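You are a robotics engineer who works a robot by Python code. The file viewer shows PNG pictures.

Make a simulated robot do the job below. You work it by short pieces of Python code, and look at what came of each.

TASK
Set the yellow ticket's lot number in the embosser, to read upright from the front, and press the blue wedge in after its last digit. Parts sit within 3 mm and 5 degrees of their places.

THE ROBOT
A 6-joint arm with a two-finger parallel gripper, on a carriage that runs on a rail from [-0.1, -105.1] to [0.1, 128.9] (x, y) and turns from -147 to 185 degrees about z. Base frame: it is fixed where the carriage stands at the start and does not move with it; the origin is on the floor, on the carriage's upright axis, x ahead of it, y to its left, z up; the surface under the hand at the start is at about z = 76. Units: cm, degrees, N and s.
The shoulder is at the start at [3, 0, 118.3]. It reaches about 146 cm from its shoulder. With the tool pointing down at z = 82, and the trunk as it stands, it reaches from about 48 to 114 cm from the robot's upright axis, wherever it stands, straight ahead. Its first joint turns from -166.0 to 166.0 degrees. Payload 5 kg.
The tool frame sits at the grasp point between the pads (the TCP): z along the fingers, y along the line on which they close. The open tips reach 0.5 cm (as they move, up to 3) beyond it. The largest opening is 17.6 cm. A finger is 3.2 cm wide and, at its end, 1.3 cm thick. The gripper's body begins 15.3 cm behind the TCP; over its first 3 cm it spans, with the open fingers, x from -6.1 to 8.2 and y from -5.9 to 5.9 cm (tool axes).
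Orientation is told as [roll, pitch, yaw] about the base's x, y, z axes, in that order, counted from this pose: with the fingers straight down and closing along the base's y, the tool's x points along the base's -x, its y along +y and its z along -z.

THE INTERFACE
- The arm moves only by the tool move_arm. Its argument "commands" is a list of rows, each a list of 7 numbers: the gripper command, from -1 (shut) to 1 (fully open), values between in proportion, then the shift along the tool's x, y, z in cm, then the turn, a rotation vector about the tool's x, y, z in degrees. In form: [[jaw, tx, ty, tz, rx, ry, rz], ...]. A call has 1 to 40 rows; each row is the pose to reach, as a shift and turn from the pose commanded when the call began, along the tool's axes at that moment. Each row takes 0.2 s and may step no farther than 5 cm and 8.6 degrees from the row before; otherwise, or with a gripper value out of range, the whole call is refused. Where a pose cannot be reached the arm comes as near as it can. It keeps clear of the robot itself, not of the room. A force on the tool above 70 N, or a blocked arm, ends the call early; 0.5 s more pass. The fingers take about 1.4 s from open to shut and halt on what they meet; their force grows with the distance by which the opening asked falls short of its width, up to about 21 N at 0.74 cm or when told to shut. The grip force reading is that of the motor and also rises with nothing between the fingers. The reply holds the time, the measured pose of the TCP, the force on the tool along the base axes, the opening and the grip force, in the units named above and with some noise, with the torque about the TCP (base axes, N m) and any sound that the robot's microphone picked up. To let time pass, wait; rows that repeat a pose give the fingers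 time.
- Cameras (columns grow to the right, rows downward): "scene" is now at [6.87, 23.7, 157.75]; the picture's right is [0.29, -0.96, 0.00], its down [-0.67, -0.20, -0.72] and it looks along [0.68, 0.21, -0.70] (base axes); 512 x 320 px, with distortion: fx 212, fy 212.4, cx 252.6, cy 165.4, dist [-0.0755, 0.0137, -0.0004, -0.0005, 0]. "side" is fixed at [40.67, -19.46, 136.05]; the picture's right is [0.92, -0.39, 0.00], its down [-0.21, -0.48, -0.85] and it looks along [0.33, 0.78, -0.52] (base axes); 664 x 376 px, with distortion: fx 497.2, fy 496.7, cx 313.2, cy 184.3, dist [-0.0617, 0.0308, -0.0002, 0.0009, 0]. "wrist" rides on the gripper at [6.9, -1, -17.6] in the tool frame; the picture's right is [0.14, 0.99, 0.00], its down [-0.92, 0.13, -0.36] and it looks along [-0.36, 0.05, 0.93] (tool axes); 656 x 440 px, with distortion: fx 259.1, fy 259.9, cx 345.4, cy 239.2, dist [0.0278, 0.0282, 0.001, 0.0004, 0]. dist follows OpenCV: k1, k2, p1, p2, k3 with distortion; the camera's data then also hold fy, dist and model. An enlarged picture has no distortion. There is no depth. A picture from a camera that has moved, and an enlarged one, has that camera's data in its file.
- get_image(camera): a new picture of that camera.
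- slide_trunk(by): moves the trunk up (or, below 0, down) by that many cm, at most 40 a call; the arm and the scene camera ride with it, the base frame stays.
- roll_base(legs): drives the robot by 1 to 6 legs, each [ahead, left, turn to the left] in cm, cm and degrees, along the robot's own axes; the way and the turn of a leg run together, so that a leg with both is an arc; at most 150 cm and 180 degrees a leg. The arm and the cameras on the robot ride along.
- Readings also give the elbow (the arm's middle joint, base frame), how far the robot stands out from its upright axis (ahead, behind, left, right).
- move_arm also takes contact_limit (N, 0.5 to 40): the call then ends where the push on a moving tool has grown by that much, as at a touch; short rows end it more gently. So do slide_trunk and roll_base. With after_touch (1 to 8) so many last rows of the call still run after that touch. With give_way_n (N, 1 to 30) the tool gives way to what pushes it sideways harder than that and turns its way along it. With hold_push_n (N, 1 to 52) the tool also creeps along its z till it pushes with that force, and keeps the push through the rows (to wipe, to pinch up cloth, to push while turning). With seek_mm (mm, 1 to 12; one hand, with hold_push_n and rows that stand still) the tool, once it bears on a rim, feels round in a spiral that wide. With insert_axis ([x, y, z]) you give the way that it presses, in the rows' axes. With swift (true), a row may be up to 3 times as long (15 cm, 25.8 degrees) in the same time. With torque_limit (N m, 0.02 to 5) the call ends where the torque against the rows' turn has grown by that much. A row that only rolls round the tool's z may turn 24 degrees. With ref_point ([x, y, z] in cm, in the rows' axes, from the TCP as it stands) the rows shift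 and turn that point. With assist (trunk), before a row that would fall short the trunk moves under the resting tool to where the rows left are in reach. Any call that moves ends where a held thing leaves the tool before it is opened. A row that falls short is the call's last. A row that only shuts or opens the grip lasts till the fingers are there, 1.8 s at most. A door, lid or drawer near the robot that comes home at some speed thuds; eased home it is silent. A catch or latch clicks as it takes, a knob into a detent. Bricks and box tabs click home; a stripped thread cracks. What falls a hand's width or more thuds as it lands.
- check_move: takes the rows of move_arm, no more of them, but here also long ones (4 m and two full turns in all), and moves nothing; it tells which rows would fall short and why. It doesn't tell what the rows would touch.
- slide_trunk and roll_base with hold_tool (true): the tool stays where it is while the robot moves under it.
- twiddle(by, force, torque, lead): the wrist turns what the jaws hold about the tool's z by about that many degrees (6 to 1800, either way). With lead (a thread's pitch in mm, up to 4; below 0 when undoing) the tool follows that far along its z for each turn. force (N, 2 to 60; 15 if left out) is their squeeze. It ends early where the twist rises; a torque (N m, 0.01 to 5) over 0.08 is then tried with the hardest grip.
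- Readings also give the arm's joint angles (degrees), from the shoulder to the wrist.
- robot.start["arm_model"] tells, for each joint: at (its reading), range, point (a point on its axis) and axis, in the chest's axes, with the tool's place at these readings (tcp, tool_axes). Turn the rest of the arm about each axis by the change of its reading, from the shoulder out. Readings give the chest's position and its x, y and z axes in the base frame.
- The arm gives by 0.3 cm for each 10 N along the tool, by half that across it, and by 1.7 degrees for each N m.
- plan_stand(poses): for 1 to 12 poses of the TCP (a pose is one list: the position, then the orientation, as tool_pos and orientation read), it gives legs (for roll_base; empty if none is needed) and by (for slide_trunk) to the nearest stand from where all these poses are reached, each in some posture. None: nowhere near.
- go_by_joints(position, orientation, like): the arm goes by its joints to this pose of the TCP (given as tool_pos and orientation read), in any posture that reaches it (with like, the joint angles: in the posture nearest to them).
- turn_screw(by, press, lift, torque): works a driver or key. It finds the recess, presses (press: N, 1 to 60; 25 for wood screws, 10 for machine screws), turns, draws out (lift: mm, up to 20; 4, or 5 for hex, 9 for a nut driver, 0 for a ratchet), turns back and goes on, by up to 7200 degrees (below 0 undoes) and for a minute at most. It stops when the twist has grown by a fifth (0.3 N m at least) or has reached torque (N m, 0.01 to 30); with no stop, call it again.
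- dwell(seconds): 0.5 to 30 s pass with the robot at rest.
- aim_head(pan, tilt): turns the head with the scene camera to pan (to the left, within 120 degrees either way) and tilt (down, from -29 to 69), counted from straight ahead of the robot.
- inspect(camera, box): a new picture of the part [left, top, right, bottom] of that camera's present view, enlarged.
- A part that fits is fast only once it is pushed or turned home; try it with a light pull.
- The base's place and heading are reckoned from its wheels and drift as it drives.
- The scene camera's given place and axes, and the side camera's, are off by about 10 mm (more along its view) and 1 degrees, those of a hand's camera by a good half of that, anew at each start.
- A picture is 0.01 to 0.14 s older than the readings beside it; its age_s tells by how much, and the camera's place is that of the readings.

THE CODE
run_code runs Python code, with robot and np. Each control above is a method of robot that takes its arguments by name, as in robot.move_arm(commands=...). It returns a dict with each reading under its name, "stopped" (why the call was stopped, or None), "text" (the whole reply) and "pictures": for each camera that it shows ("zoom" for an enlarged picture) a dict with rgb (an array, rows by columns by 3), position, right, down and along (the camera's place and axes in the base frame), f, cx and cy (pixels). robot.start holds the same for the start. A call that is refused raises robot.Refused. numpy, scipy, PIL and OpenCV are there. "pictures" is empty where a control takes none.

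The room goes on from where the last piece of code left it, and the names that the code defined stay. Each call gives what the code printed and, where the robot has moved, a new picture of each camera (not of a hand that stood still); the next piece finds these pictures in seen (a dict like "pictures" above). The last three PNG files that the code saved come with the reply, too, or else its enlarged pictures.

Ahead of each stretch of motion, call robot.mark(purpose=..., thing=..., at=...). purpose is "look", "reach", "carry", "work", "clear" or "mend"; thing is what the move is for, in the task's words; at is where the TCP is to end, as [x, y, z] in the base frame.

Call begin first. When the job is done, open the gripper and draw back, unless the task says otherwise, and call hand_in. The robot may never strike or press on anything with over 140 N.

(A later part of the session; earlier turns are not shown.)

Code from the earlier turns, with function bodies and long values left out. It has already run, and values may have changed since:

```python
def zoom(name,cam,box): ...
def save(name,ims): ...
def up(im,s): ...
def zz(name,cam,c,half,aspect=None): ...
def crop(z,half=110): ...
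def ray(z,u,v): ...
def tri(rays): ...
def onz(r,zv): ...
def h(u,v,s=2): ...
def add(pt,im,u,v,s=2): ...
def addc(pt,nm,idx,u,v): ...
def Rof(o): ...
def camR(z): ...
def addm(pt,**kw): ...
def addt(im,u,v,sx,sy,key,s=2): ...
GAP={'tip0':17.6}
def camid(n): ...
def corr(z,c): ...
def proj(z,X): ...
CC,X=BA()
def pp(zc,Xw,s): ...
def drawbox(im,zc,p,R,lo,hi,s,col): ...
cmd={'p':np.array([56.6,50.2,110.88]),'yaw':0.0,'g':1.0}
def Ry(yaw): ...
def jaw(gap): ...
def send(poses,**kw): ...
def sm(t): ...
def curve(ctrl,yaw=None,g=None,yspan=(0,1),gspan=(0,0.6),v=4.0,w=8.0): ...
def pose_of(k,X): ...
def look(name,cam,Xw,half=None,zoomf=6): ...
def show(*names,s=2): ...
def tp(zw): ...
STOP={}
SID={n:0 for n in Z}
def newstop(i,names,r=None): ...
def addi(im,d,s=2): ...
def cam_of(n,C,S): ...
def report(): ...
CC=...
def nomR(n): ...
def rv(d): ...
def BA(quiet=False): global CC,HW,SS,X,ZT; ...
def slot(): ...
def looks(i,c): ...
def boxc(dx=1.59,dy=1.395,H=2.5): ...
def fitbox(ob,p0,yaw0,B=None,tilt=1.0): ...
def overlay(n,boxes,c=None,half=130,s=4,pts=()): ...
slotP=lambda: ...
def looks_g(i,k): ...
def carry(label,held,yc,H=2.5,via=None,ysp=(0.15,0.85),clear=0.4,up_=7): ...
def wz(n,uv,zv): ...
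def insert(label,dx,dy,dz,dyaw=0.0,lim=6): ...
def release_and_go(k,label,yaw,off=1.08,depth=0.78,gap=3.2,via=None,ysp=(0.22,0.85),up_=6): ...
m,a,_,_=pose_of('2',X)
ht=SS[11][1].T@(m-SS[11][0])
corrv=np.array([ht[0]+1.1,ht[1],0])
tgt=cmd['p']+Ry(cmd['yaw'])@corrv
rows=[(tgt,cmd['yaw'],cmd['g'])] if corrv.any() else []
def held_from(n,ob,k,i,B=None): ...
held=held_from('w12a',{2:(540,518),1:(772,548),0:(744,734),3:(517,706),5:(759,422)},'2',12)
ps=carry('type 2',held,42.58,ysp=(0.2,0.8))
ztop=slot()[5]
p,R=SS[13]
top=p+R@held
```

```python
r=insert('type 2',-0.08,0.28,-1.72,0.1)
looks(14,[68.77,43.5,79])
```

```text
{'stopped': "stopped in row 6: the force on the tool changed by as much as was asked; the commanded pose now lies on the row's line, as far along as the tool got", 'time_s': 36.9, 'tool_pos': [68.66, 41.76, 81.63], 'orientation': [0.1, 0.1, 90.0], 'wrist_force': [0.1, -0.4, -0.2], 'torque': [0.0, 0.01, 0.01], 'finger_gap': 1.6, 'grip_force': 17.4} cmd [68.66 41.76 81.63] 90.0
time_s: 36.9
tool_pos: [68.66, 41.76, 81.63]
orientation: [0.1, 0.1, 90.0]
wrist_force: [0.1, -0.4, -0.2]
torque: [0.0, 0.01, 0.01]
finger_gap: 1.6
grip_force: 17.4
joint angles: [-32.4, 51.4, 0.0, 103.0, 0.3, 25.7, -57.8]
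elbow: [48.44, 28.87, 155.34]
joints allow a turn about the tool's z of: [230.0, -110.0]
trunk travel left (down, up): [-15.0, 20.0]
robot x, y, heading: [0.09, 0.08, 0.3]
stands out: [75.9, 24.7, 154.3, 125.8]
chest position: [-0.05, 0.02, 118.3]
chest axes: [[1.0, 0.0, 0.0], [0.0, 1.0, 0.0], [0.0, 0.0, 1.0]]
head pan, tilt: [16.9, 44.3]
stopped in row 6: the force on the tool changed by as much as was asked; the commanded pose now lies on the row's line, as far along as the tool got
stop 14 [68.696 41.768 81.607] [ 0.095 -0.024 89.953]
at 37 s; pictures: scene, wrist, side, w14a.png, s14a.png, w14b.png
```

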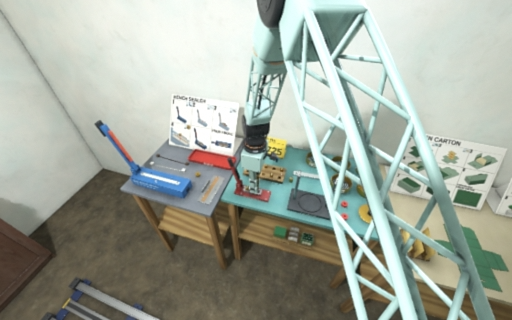

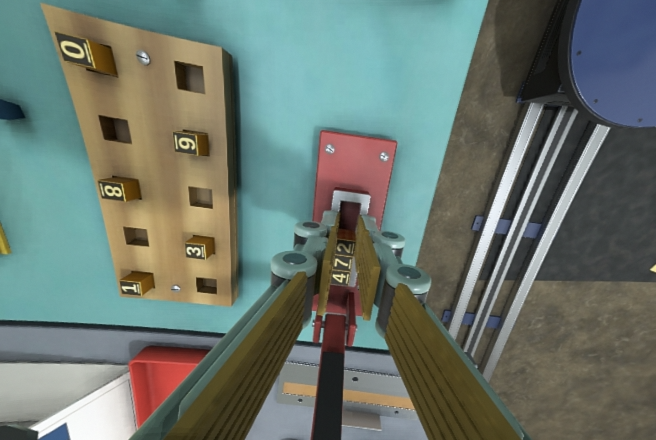

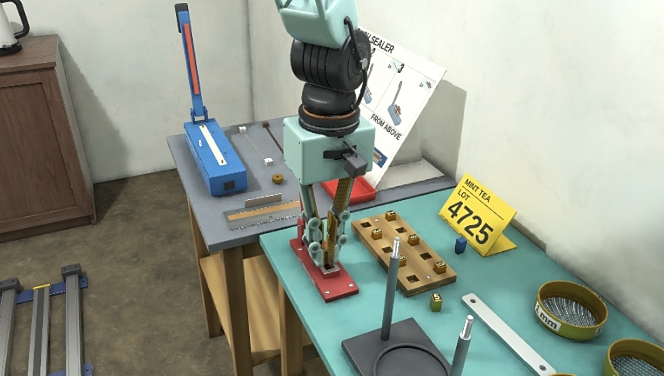

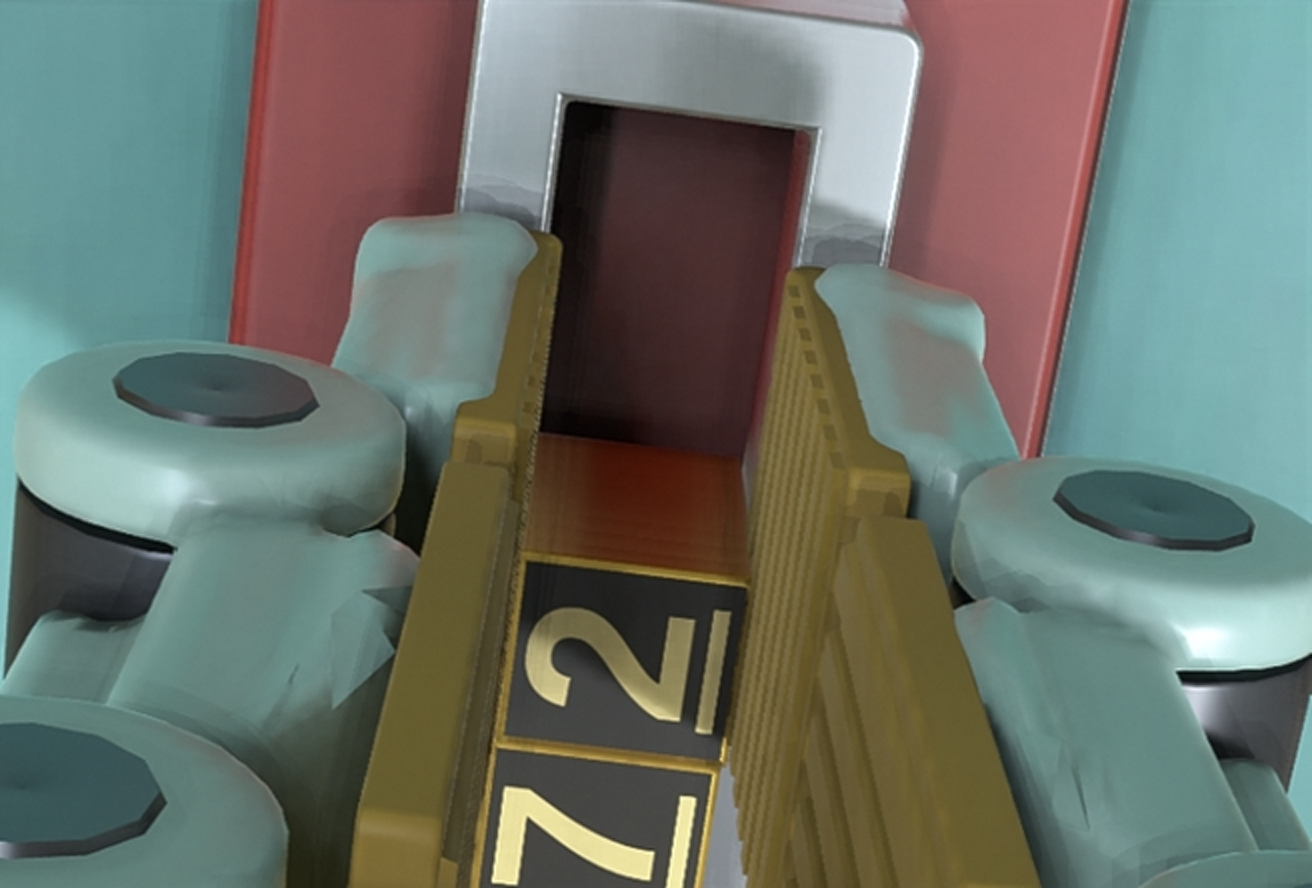

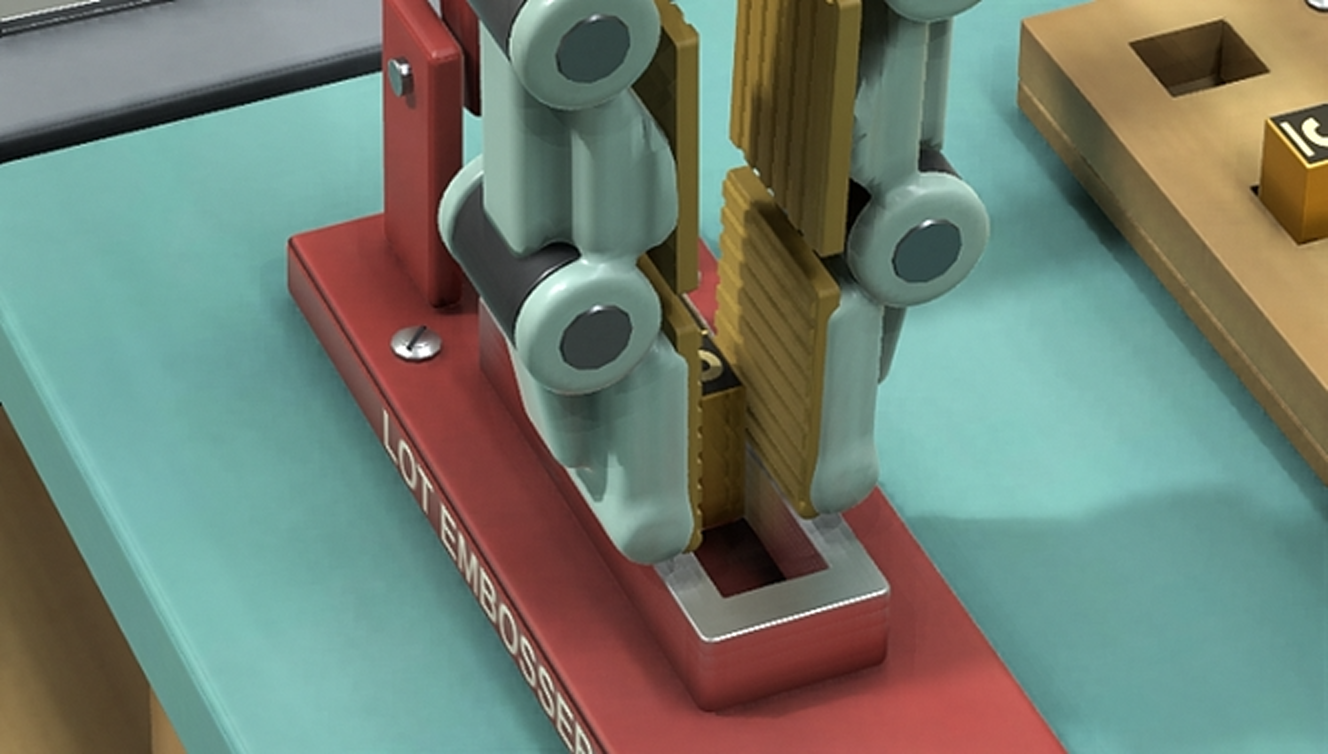

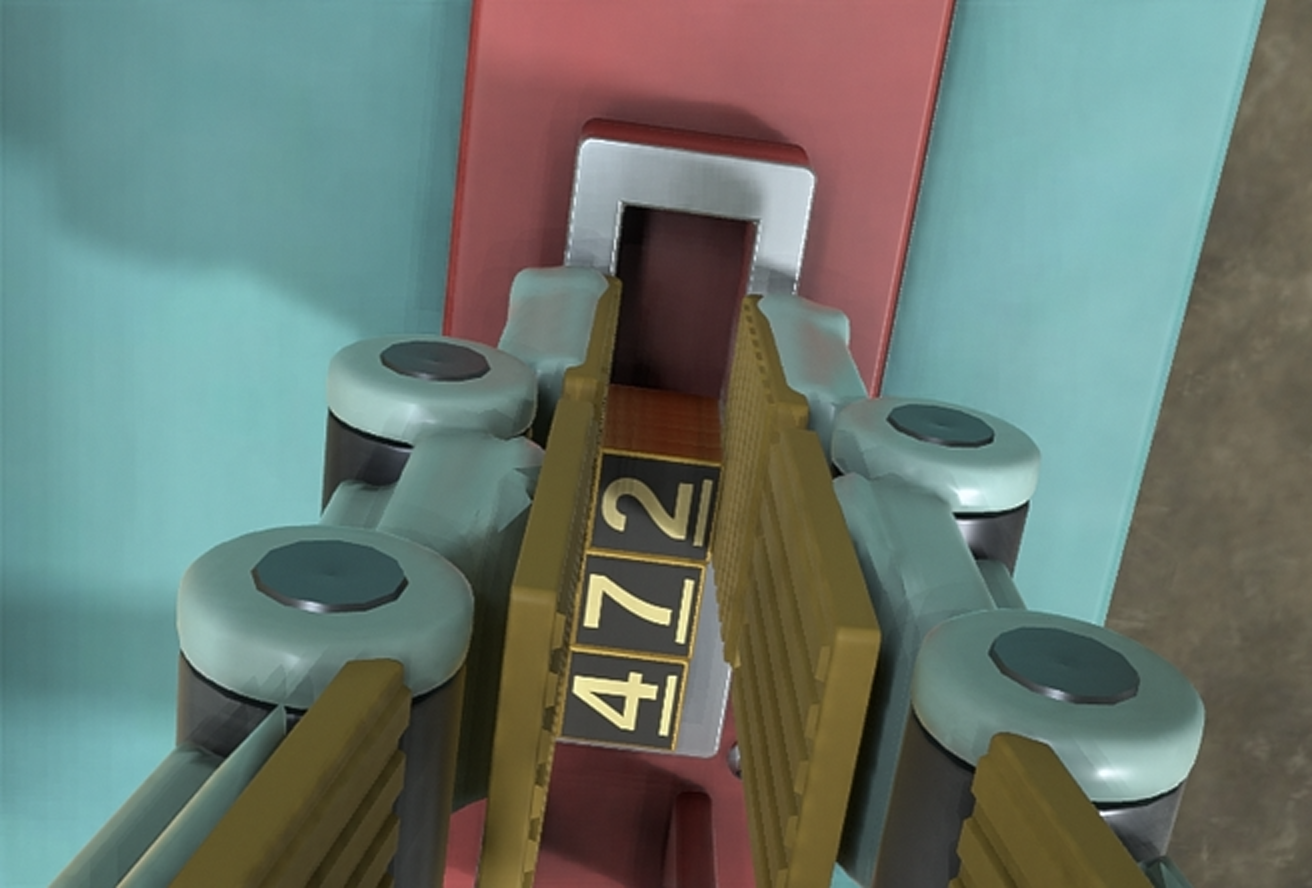

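```python
cmd.update(p=np.array([68.656,41.78,81.63]),yaw=90.17)
ps=release_and_go('5',('type 2','type 5'),90+pose_of('5',X)[1],off=1.08,depth=0.78,ysp=(0.15,0.85),up_=5)
assert all(p[0][2]>83.3 for p in ps if 70<p[0][0]<81)
print(send(ps,check=True)['text'])
r=send(ps)
looks_g(15,'5')
```

```text
{'stopped': None, 'time_s': 37.6, 'tool_pos': [68.73, 41.82, 81.66], 'orientation': [0.1, 0.1, 90.0], 'wrist_force': [0.1, 0.3, -0.5], 'torque': [-0.01, 0.0, -0.04], 'finger_gap': 3.24, 'grip_force': 0.2} cmd [68.656 41.78  81.79 ] 90.17
[68.656 41.779 82.115] 90.2
[68.68  41.74  83.088] 90.2
[68.983 41.352 84.619] 91.6
[70.149 39.988 85.924] 97.9
[71.71  38.22  86.515] 105.9
[73.328 36.415 86.751] 113.9
[74.962 34.609 86.784] 121.9
[76.599 32.809 86.657] 129.9
[78.23  31.025 86.363] 137.9
[79.839 29.272 85.842] 146.0
[81.361 27.62  84.916] 154.0
[82.412 26.483 83.323] 160.2
[82.672 26.203 81.755] 161.7
[82.694 26.179 80.781] 161.7
[82.694 26.179 80.456] 161.7
every row is in reach
{'stopped': None, 'time_s': 41.0, 'tool_pos': [82.69, 26.28, 80.29], 'orientation': [0.0, 0.0, 161.6], 'wrist_force': [-1.0, 0.3, 0.1], 'torque': [-0.04, -0.01, -0.03], 'finger_gap': 3.22, 'grip_force': 0.0} cmd [82.694 26.179 80.456] 161.67
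stop 15 [82.722 26.239 80.367] [ -0.029   0.004 161.565]
at 41 s; pictures: scene, wrist, side, w15a.png, s15a.png, s15b.png
```

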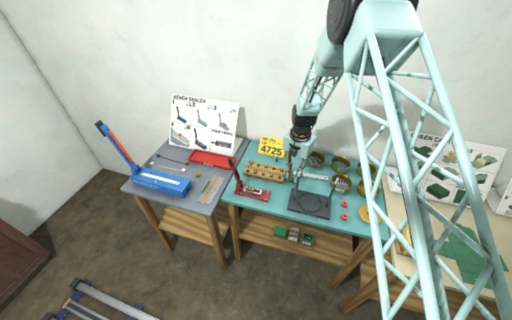

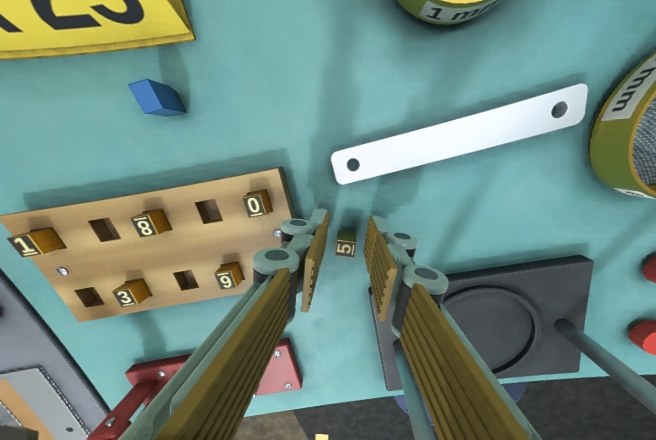

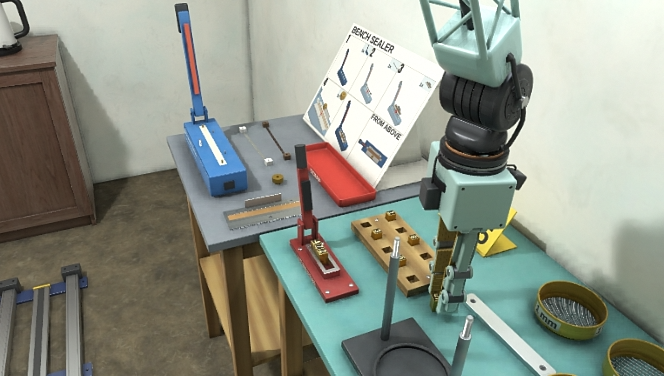

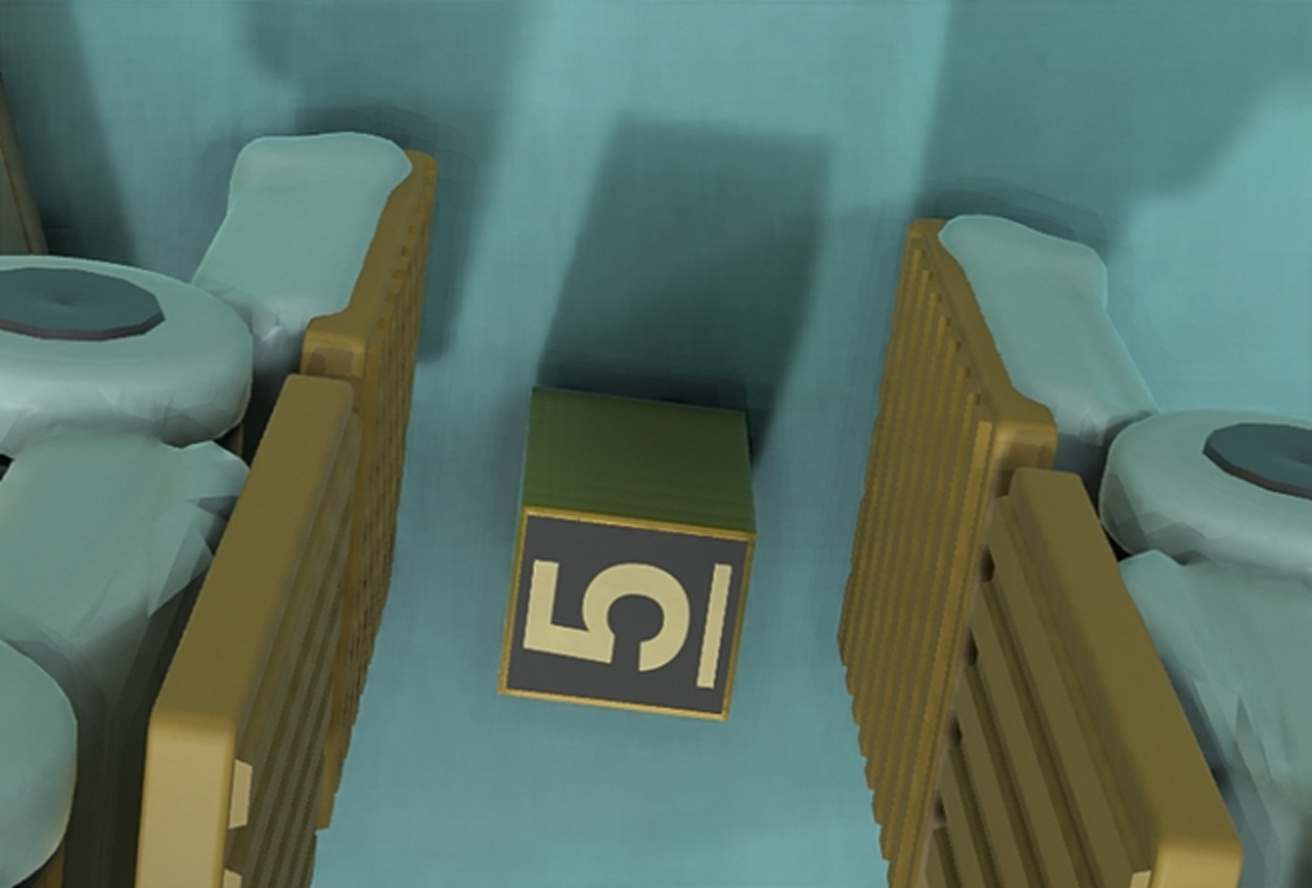

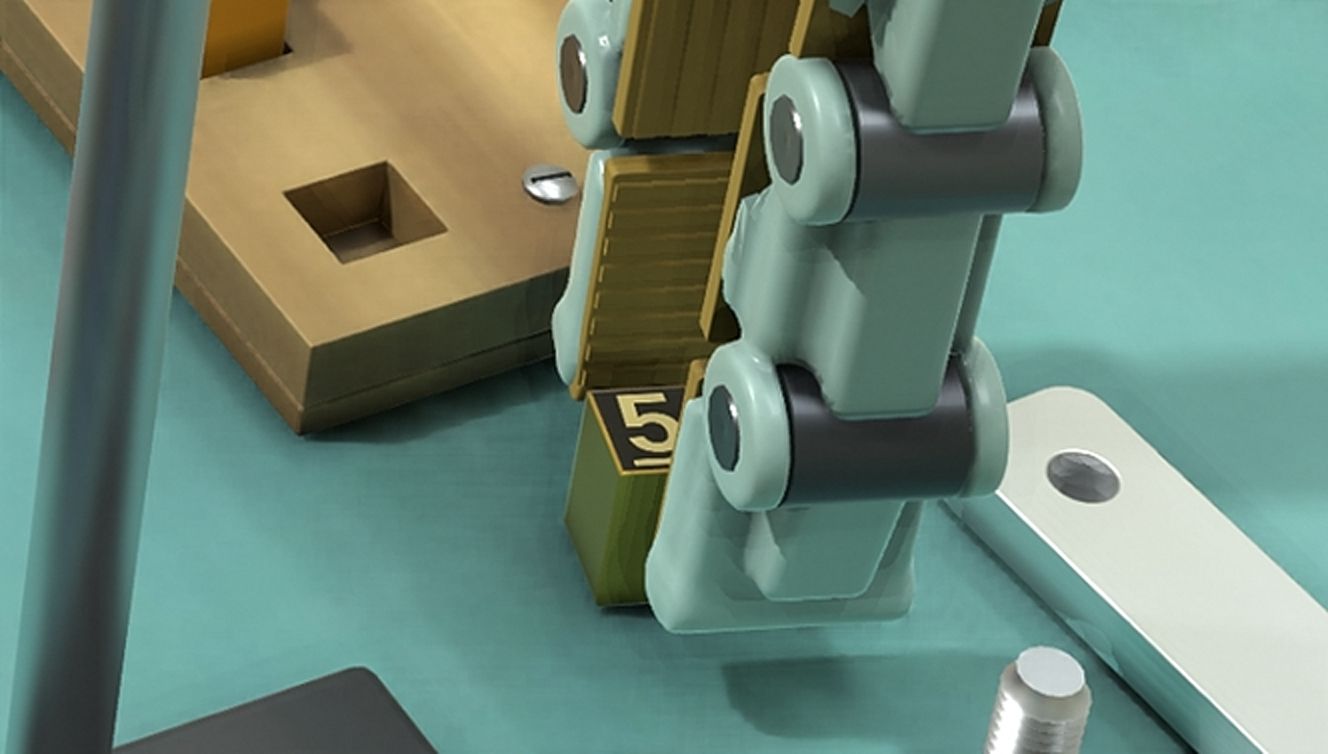

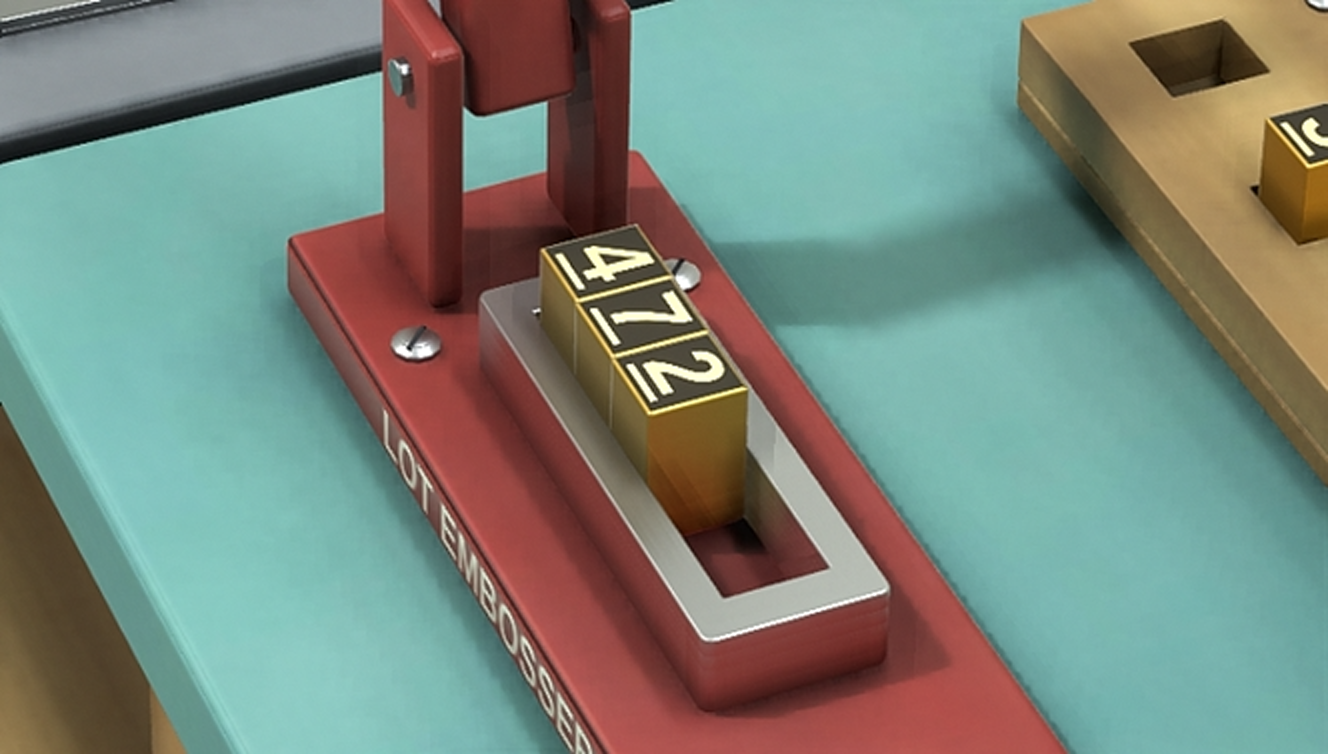

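```python
addi('w15a',{'5_0':(726,721),'5_1':(756,533),'5_2':(522,506),'5_3':(498,693)})
addi('s15a',{'rFR':(313,347),'rsR':(549,176),'5_0':(622,475),'5_3':(586,391)})
addt('w15a',437,162,1,-1,'tip3c');addt('w15a',910,224,1,1,'tip3c');addt('w15a',838,640,-1,1,'tip3c');addt('s15a',580,398,-1,-1,'tip3c')
BA(True)
m,a,_,_=pose_of('5',X);ht=SS[15][1].T@(m-SS[15][0]);print('in tool',ht,a)
assert abs(ht[0]+1.1)<0.25 and abs(ht[1])<0.15 and abs(ht[2]-2.0)<0.15
corrv=np.array([ht[0]+1.1,ht[1],0]);corrv[np.abs(corrv)<0.09]=0
tgt=cmd['p']+Ry(cmd['yaw'])@corrv
robot.mark(purpose='reach',thing='type 5',at=[float(v) for v in tgt])
rows=[(tgt,cmd['yaw'],cmd['g'])] if corrv.any() else []
r=send(rows+[(tgt,cmd['yaw'],jaw(0.7))])
look('w16a','wrist',cmd['p']+Ry(cmd['yaw'])@[0,0,2.5],zoomf=6)
look('s16a','side',m+[0,0,1],zoomf=6)
look('w16b','wrist',[94.3,36.7,77.5],zoomf=6)
newstop(16,['w16a','s16a','w16b']);show('w16a','s16a','w16b')
```

```text
cost 106.0 693 {'w': array([-0.026, -0.149,  0.097,  0.132, -0.38 ,  0.305]), 's': array([-0.596,  0.437,  0.618, -0.018,  0.212, -0.446]), 'c': array([ 0.502,  0.417,  1.28 ,  0.304, -0.492, -0.191])} 1.572 {'tip0': 0.46, 'tip1': 2.96, 'tip2': 2.72, 'tip3': 2.89, 'tip3b': 2.91, 'tip3c': 2.94}
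14 [68.696 41.768 81.607] [ 0.095 -0.024 89.953] [-0.  0.  0. -0.  0.  0.]
15 [82.752 26.197 80.358] [ -0.029   0.013 161.572] [ 0.03  -0.043 -0.009 -0.003 -0.008  0.008]
[(('tkR', 'c_lev'), 3.4), (('4n_0', 'c2a'), -2.5), (('4n_2', 'c2a'), 3.2)]
in tool [-1.143  0.03   1.94 ] 71.76594698742673
{'stopped': None, 'time_s': 41.7, 'tool_pos': [82.69, 26.27, 80.3], 'orientation': [0.0, 0.1, 161.6], 'wrist_force': [-0.8, 0.3, -0.7], 'torque': [0.04, 0.04, 0.0], 'finger_gap': 1.58, 'grip_force': 18.1} cmd [82.694 26.179 80.456] 161.67
stop 16 [82.721 26.236 80.376] [ -0.031   0.044 161.565]
at 42 s; pictures: scene, wrist, side, w16a.png, s16a.png, w16b.png
```

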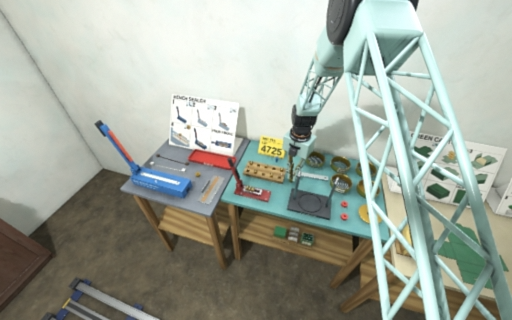

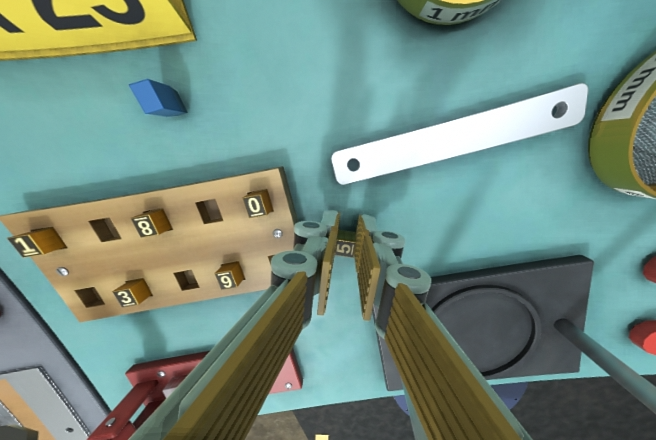

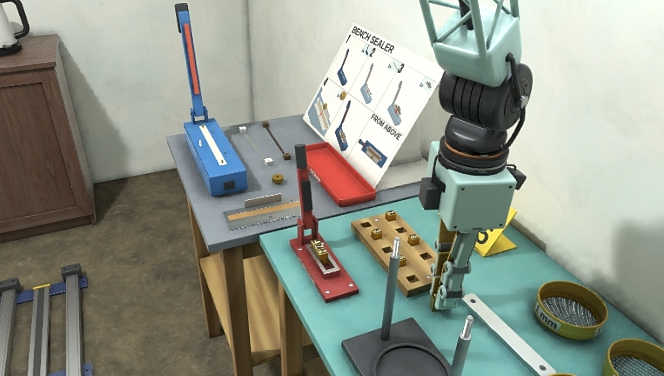

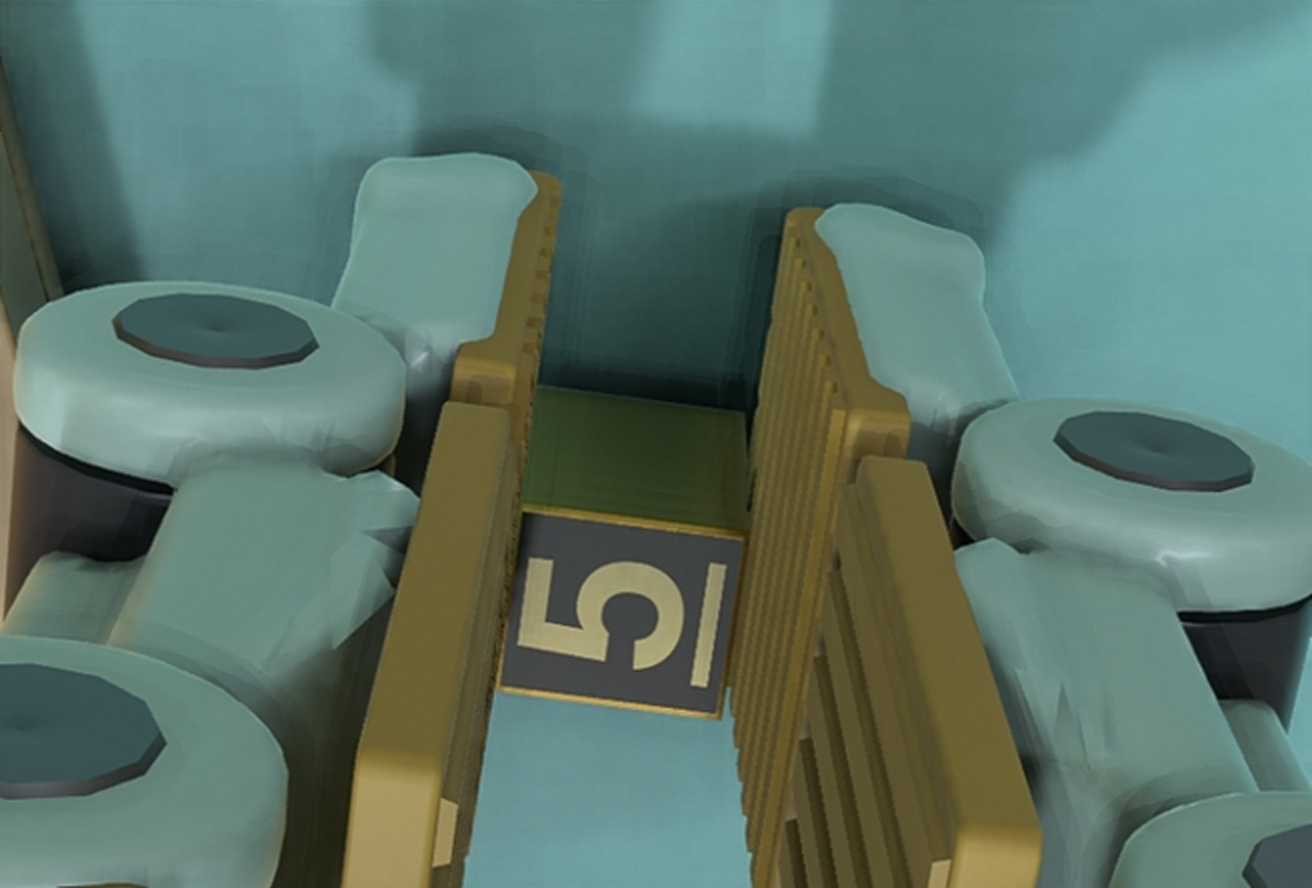

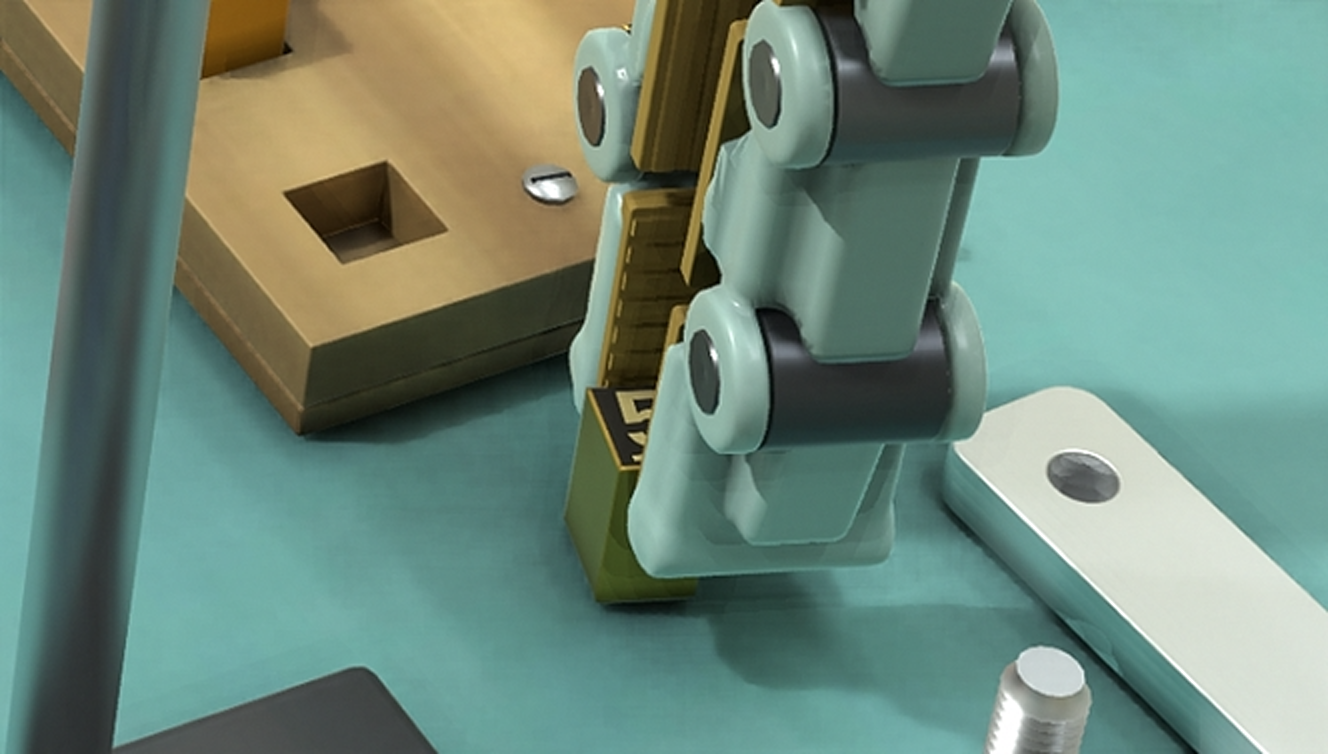

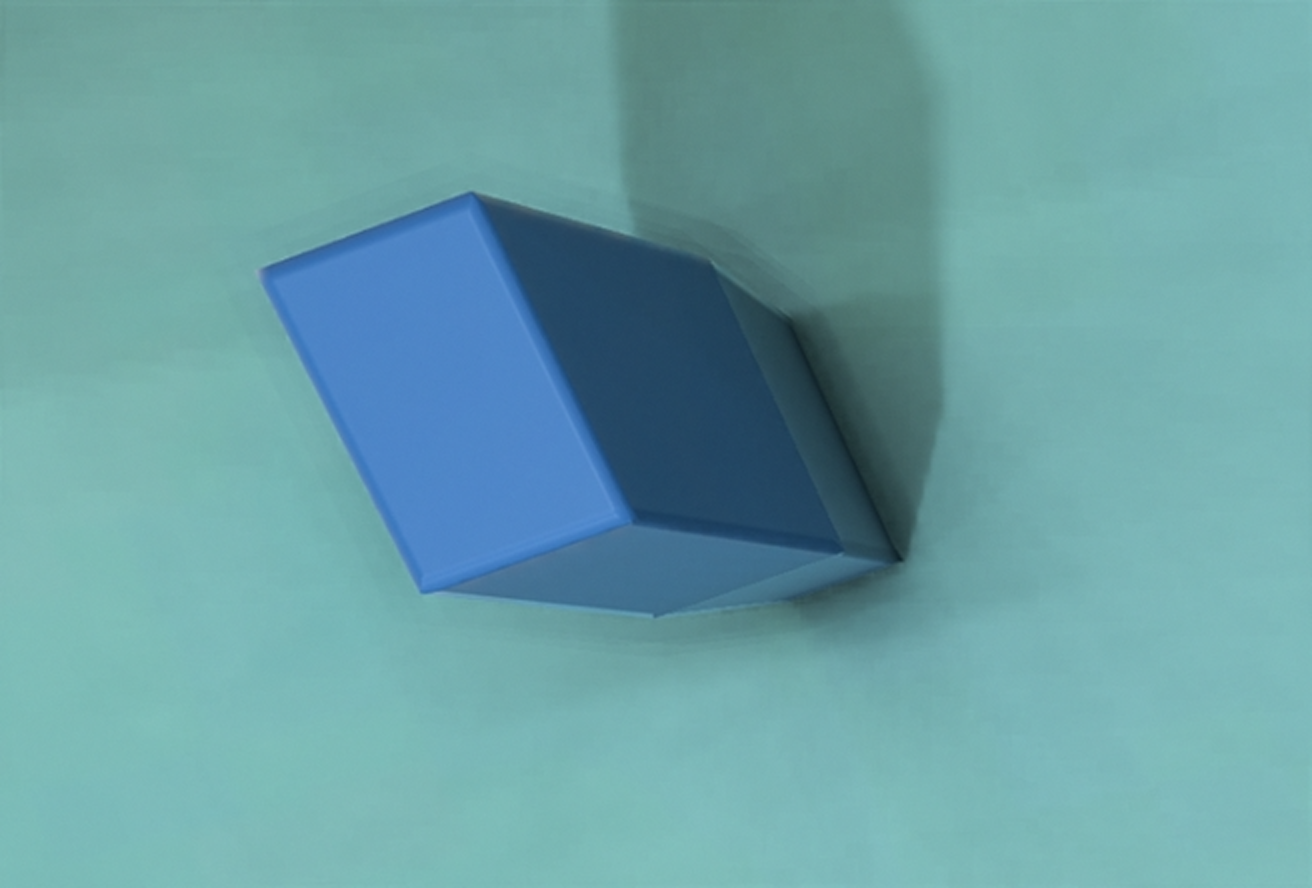

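```python
addi('w16b',{'w_0':(259,270),'w_3':(473,191),'w_2':(633,523),'w_1':(422,595),'wk1':(654,616),'wk2':(843,553),'wb1':(903,560),'wb2':(792,320),'wk3':(711,262)})
addi('s_wd',{'wb2':(642,469),'wk3':(670,422)})
BA(True);print({k:X[k] for k in X if k[0]=='w'},pose_of('w',X))
held=held_from('w16a',{2:(519,505),1:(750,533),0:(720,719),3:(497,691),5:(744,412)},'5',16)
ps=carry('type 5',held,41.21,ysp=(0.12,0.85),up_=6)
assert all(p[0][2]>83.8 for p in ps if 70<p[0][0]<80.5)
r=send(ps)
looks(17,[68.77,42.5,79])
```

```text
cost 114.0 721 {'w': array([-0.028, -0.152,  0.098,  0.128, -0.378,  0.312]), 's': array([-0.625,  0.423,  0.609, -0.025,  0.23 , -0.441]), 'c': array([ 0.476,  0.42 ,  1.276,  0.307, -0.476, -0.185])} 1.572 {'tip0': 0.46, 'tip1': 2.96, 'tip2': 2.72, 'tip3': 2.9, 'tip3b': 2.91, 'tip3c': 2.94}
15 [82.744 26.189 80.362] [ -0.028   0.012 161.572] [ 0.022 -0.05  -0.005 -0.003 -0.007  0.007]
16 [82.737 26.279 80.254] [ -0.002   0.029 161.596] [ 0.016  0.043 -0.122 -0.023  0.023  0.031]
[(('tkR', 'c_lev'), 3.4), (('wb1', 'w1c'), -2.4), (('4n_0', 'c2a'), -2.5), (('4n_2', 'c2a'), 3.1), (('wk2', 's_wd'), -2.7)]
{'w_0': array([95.028, 37.508, 78.888]), 'w_1': array([93.442, 37.351, 78.897]), 'w_2': array([93.55 , 36.083, 78.911]), 'w_3': array([95.149, 36.237, 78.908]), 'wb0': array([93.554, 37.117, 75.846]), 'wb1': array([93.66 , 36.338, 75.818]), 'wk1': array([93.457, 37.346, 76.929]), 'wk2': array([93.565, 36.09 , 76.934]), 'wb2': array([95.022, 36.457, 75.861]), 'wk3': array([95.136, 36.242, 76.909])} (array([94.292, 36.795, 78.901]), np.float64(-84.62850831246413), np.float64(1.2744432639541172), np.float64(1.6003650350882126))
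top [81.596 26.648 78.165] rpy [-0.002  0.471 71.776] foot [81.589 26.628 75.665] maxres 1.3
held [-1.091 -0.003  1.83 ]
[82.694 26.179 80.759] 161.7
[82.684 26.189 81.666] 161.6
[82.545 26.32  83.165] 158.3
[81.753 27.068 84.919] 151.1
[80.301 28.445 85.963] 143.4
[78.705 29.967 86.491] 135.7
[77.079 31.526 86.768] 128.0
[75.447 33.1   86.885] 120.3
[73.82  34.682 86.869] 112.6
[72.207 36.271 86.709] 104.9
[70.631 37.858 86.33 ] 97.2
[69.307 39.262 85.533] 91.4
[68.766 39.945 84.333] 90.0
[68.712 40.092 83.44 ] 90.0
[68.711 40.119 83.138] 90.0
{'stopped': None, 'time_s': 45.0, 'tool_pos': [68.78, 40.13, 82.85], 'orientation': [0.2, -0.2, 90.1], 'wrist_force': [0.1, 0.8, -0.3], 'torque': [0.03, -0.02, 0.02], 'finger_gap': 1.58, 'grip_force': 17.4} cmd [68.711 40.119 83.138] 90.04
stop 17 [68.799 40.145 82.929] [ 0.118 -0.143 90.089]
at 45 s; pictures: scene, wrist, side, w17a.png, s17a.png, w17b.png
```

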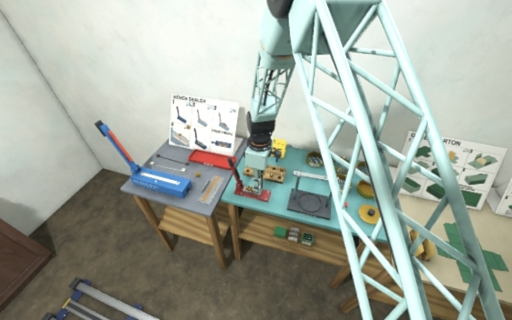

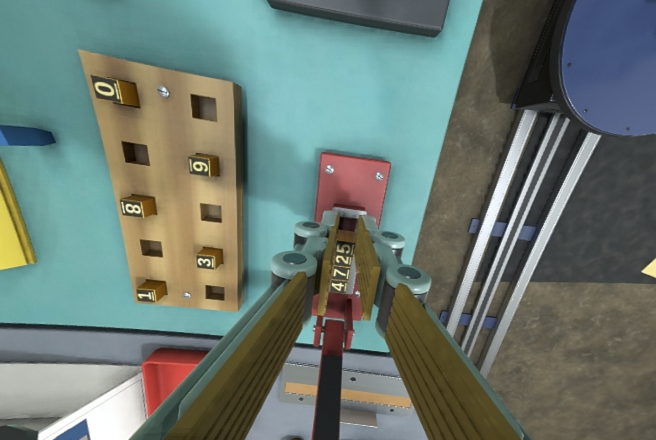

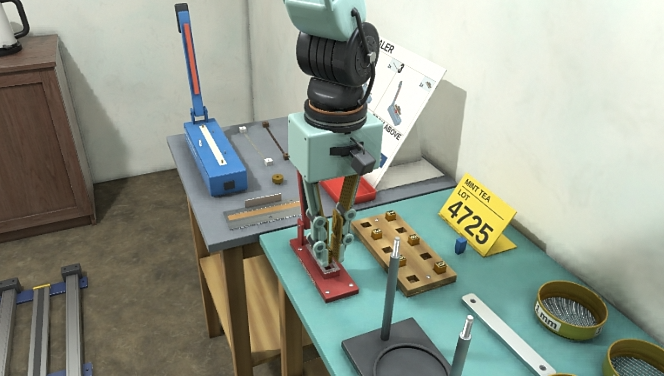

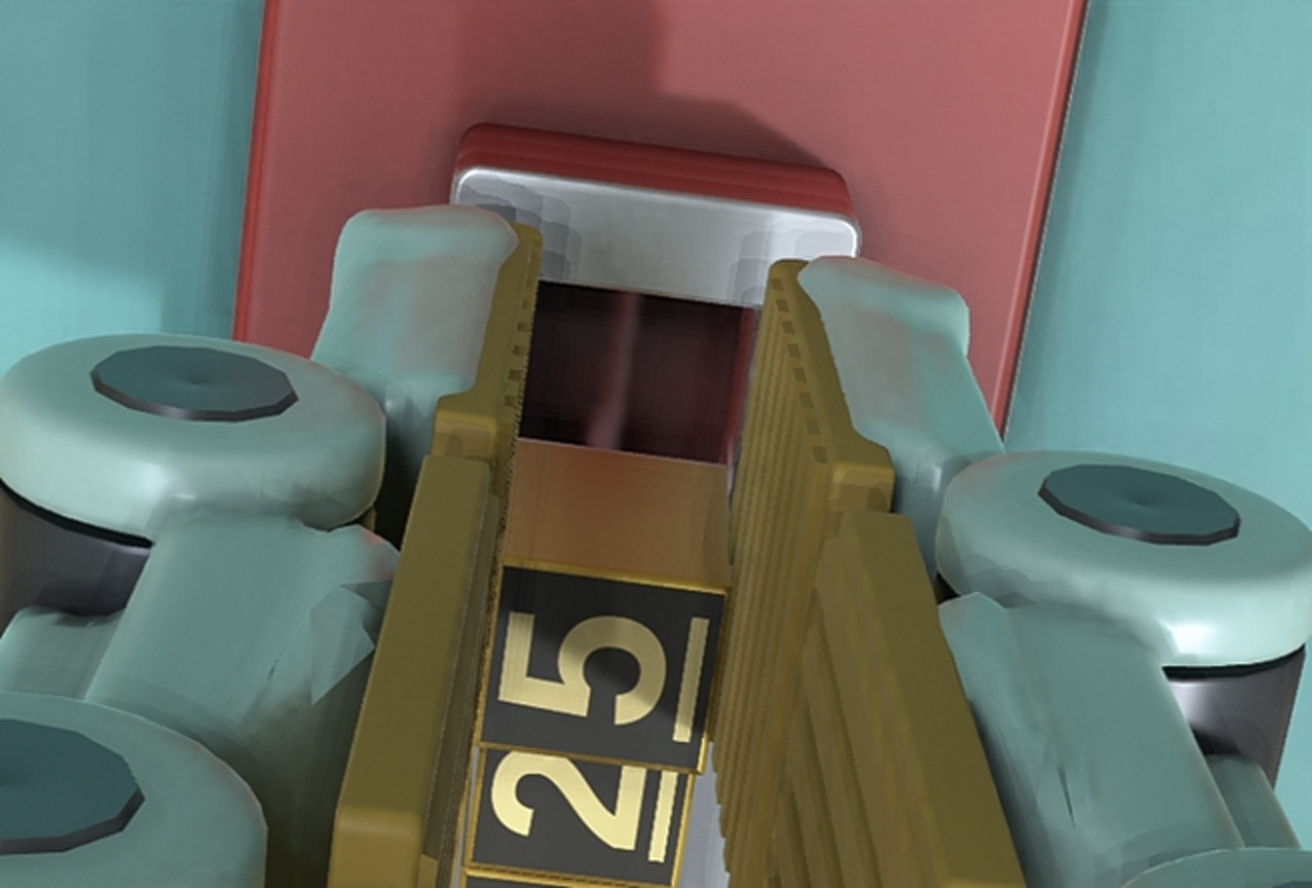

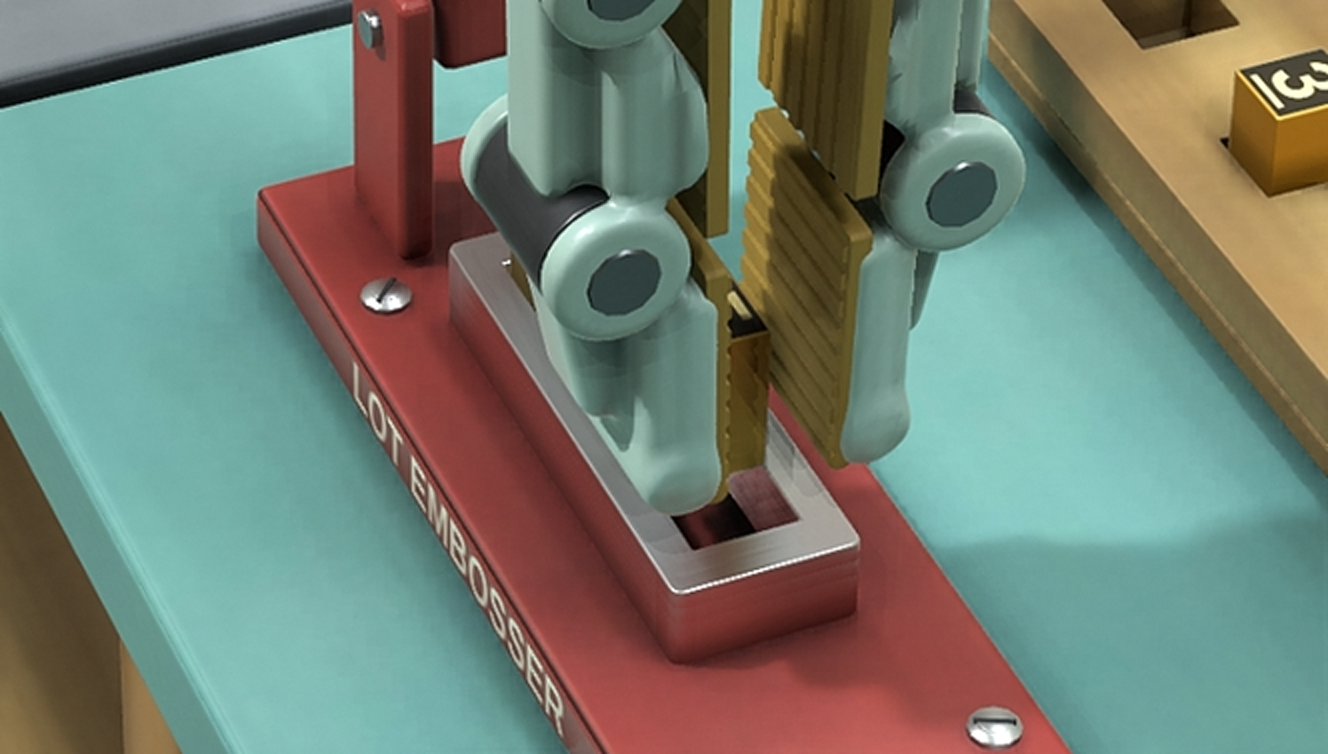

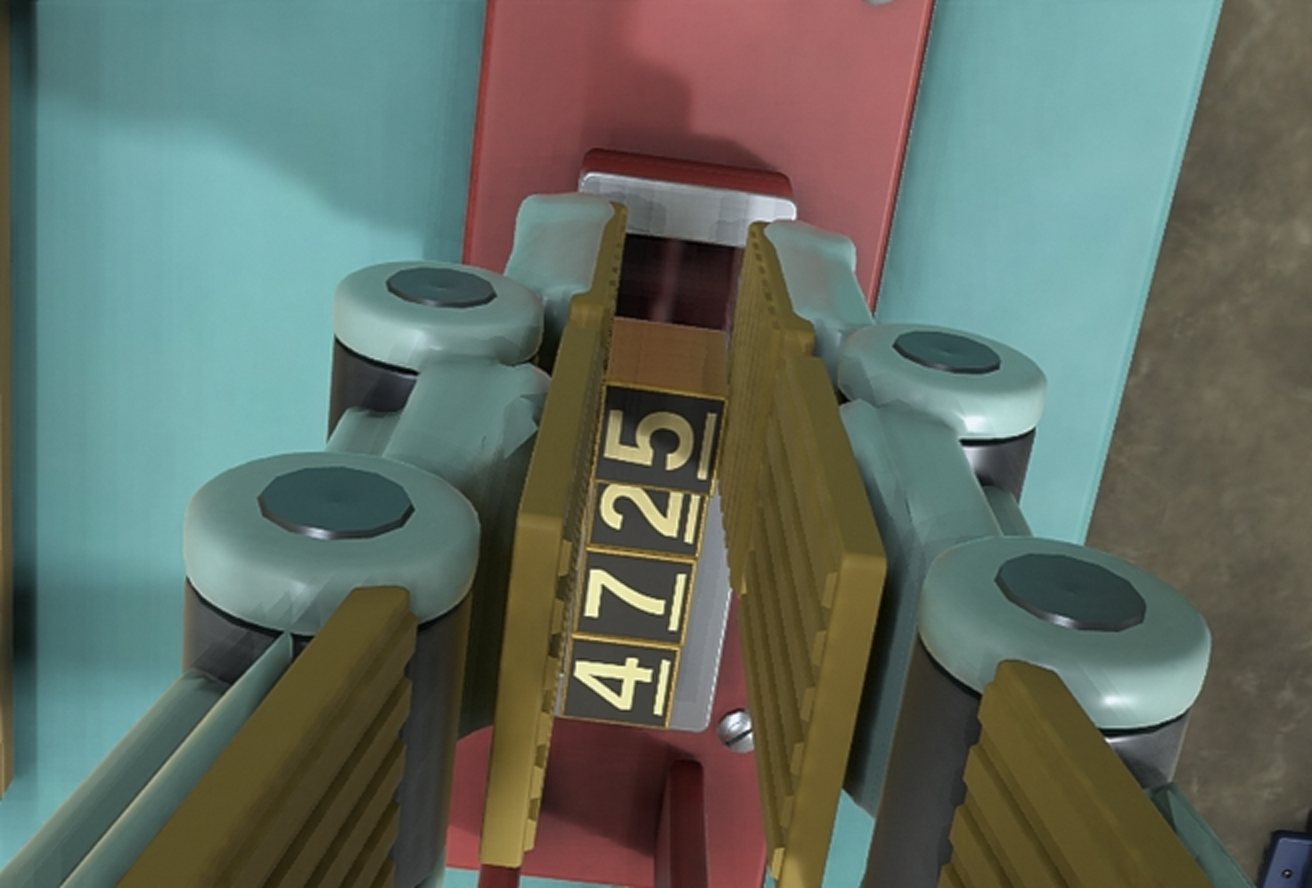

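```python
cmd['p']=cmd['p']+[0.04,0.04,-0.17]
for i in (15,16,17): STOP[i]=(STOP[i][0]+np.array([0.04,0.04,-0.17])/3,STOP[i][1])
look('w17c','wrist',[68.77,37.5,77.5],zoomf=6);SID['w17c']=17
look('w17d','wrist',[83.7,41,77.7],zoomf=1.6);SID['w17d']=17
show('w17c','w17d')
```

```text
at 45 s; pictures: w17c.png, w17d.png
```

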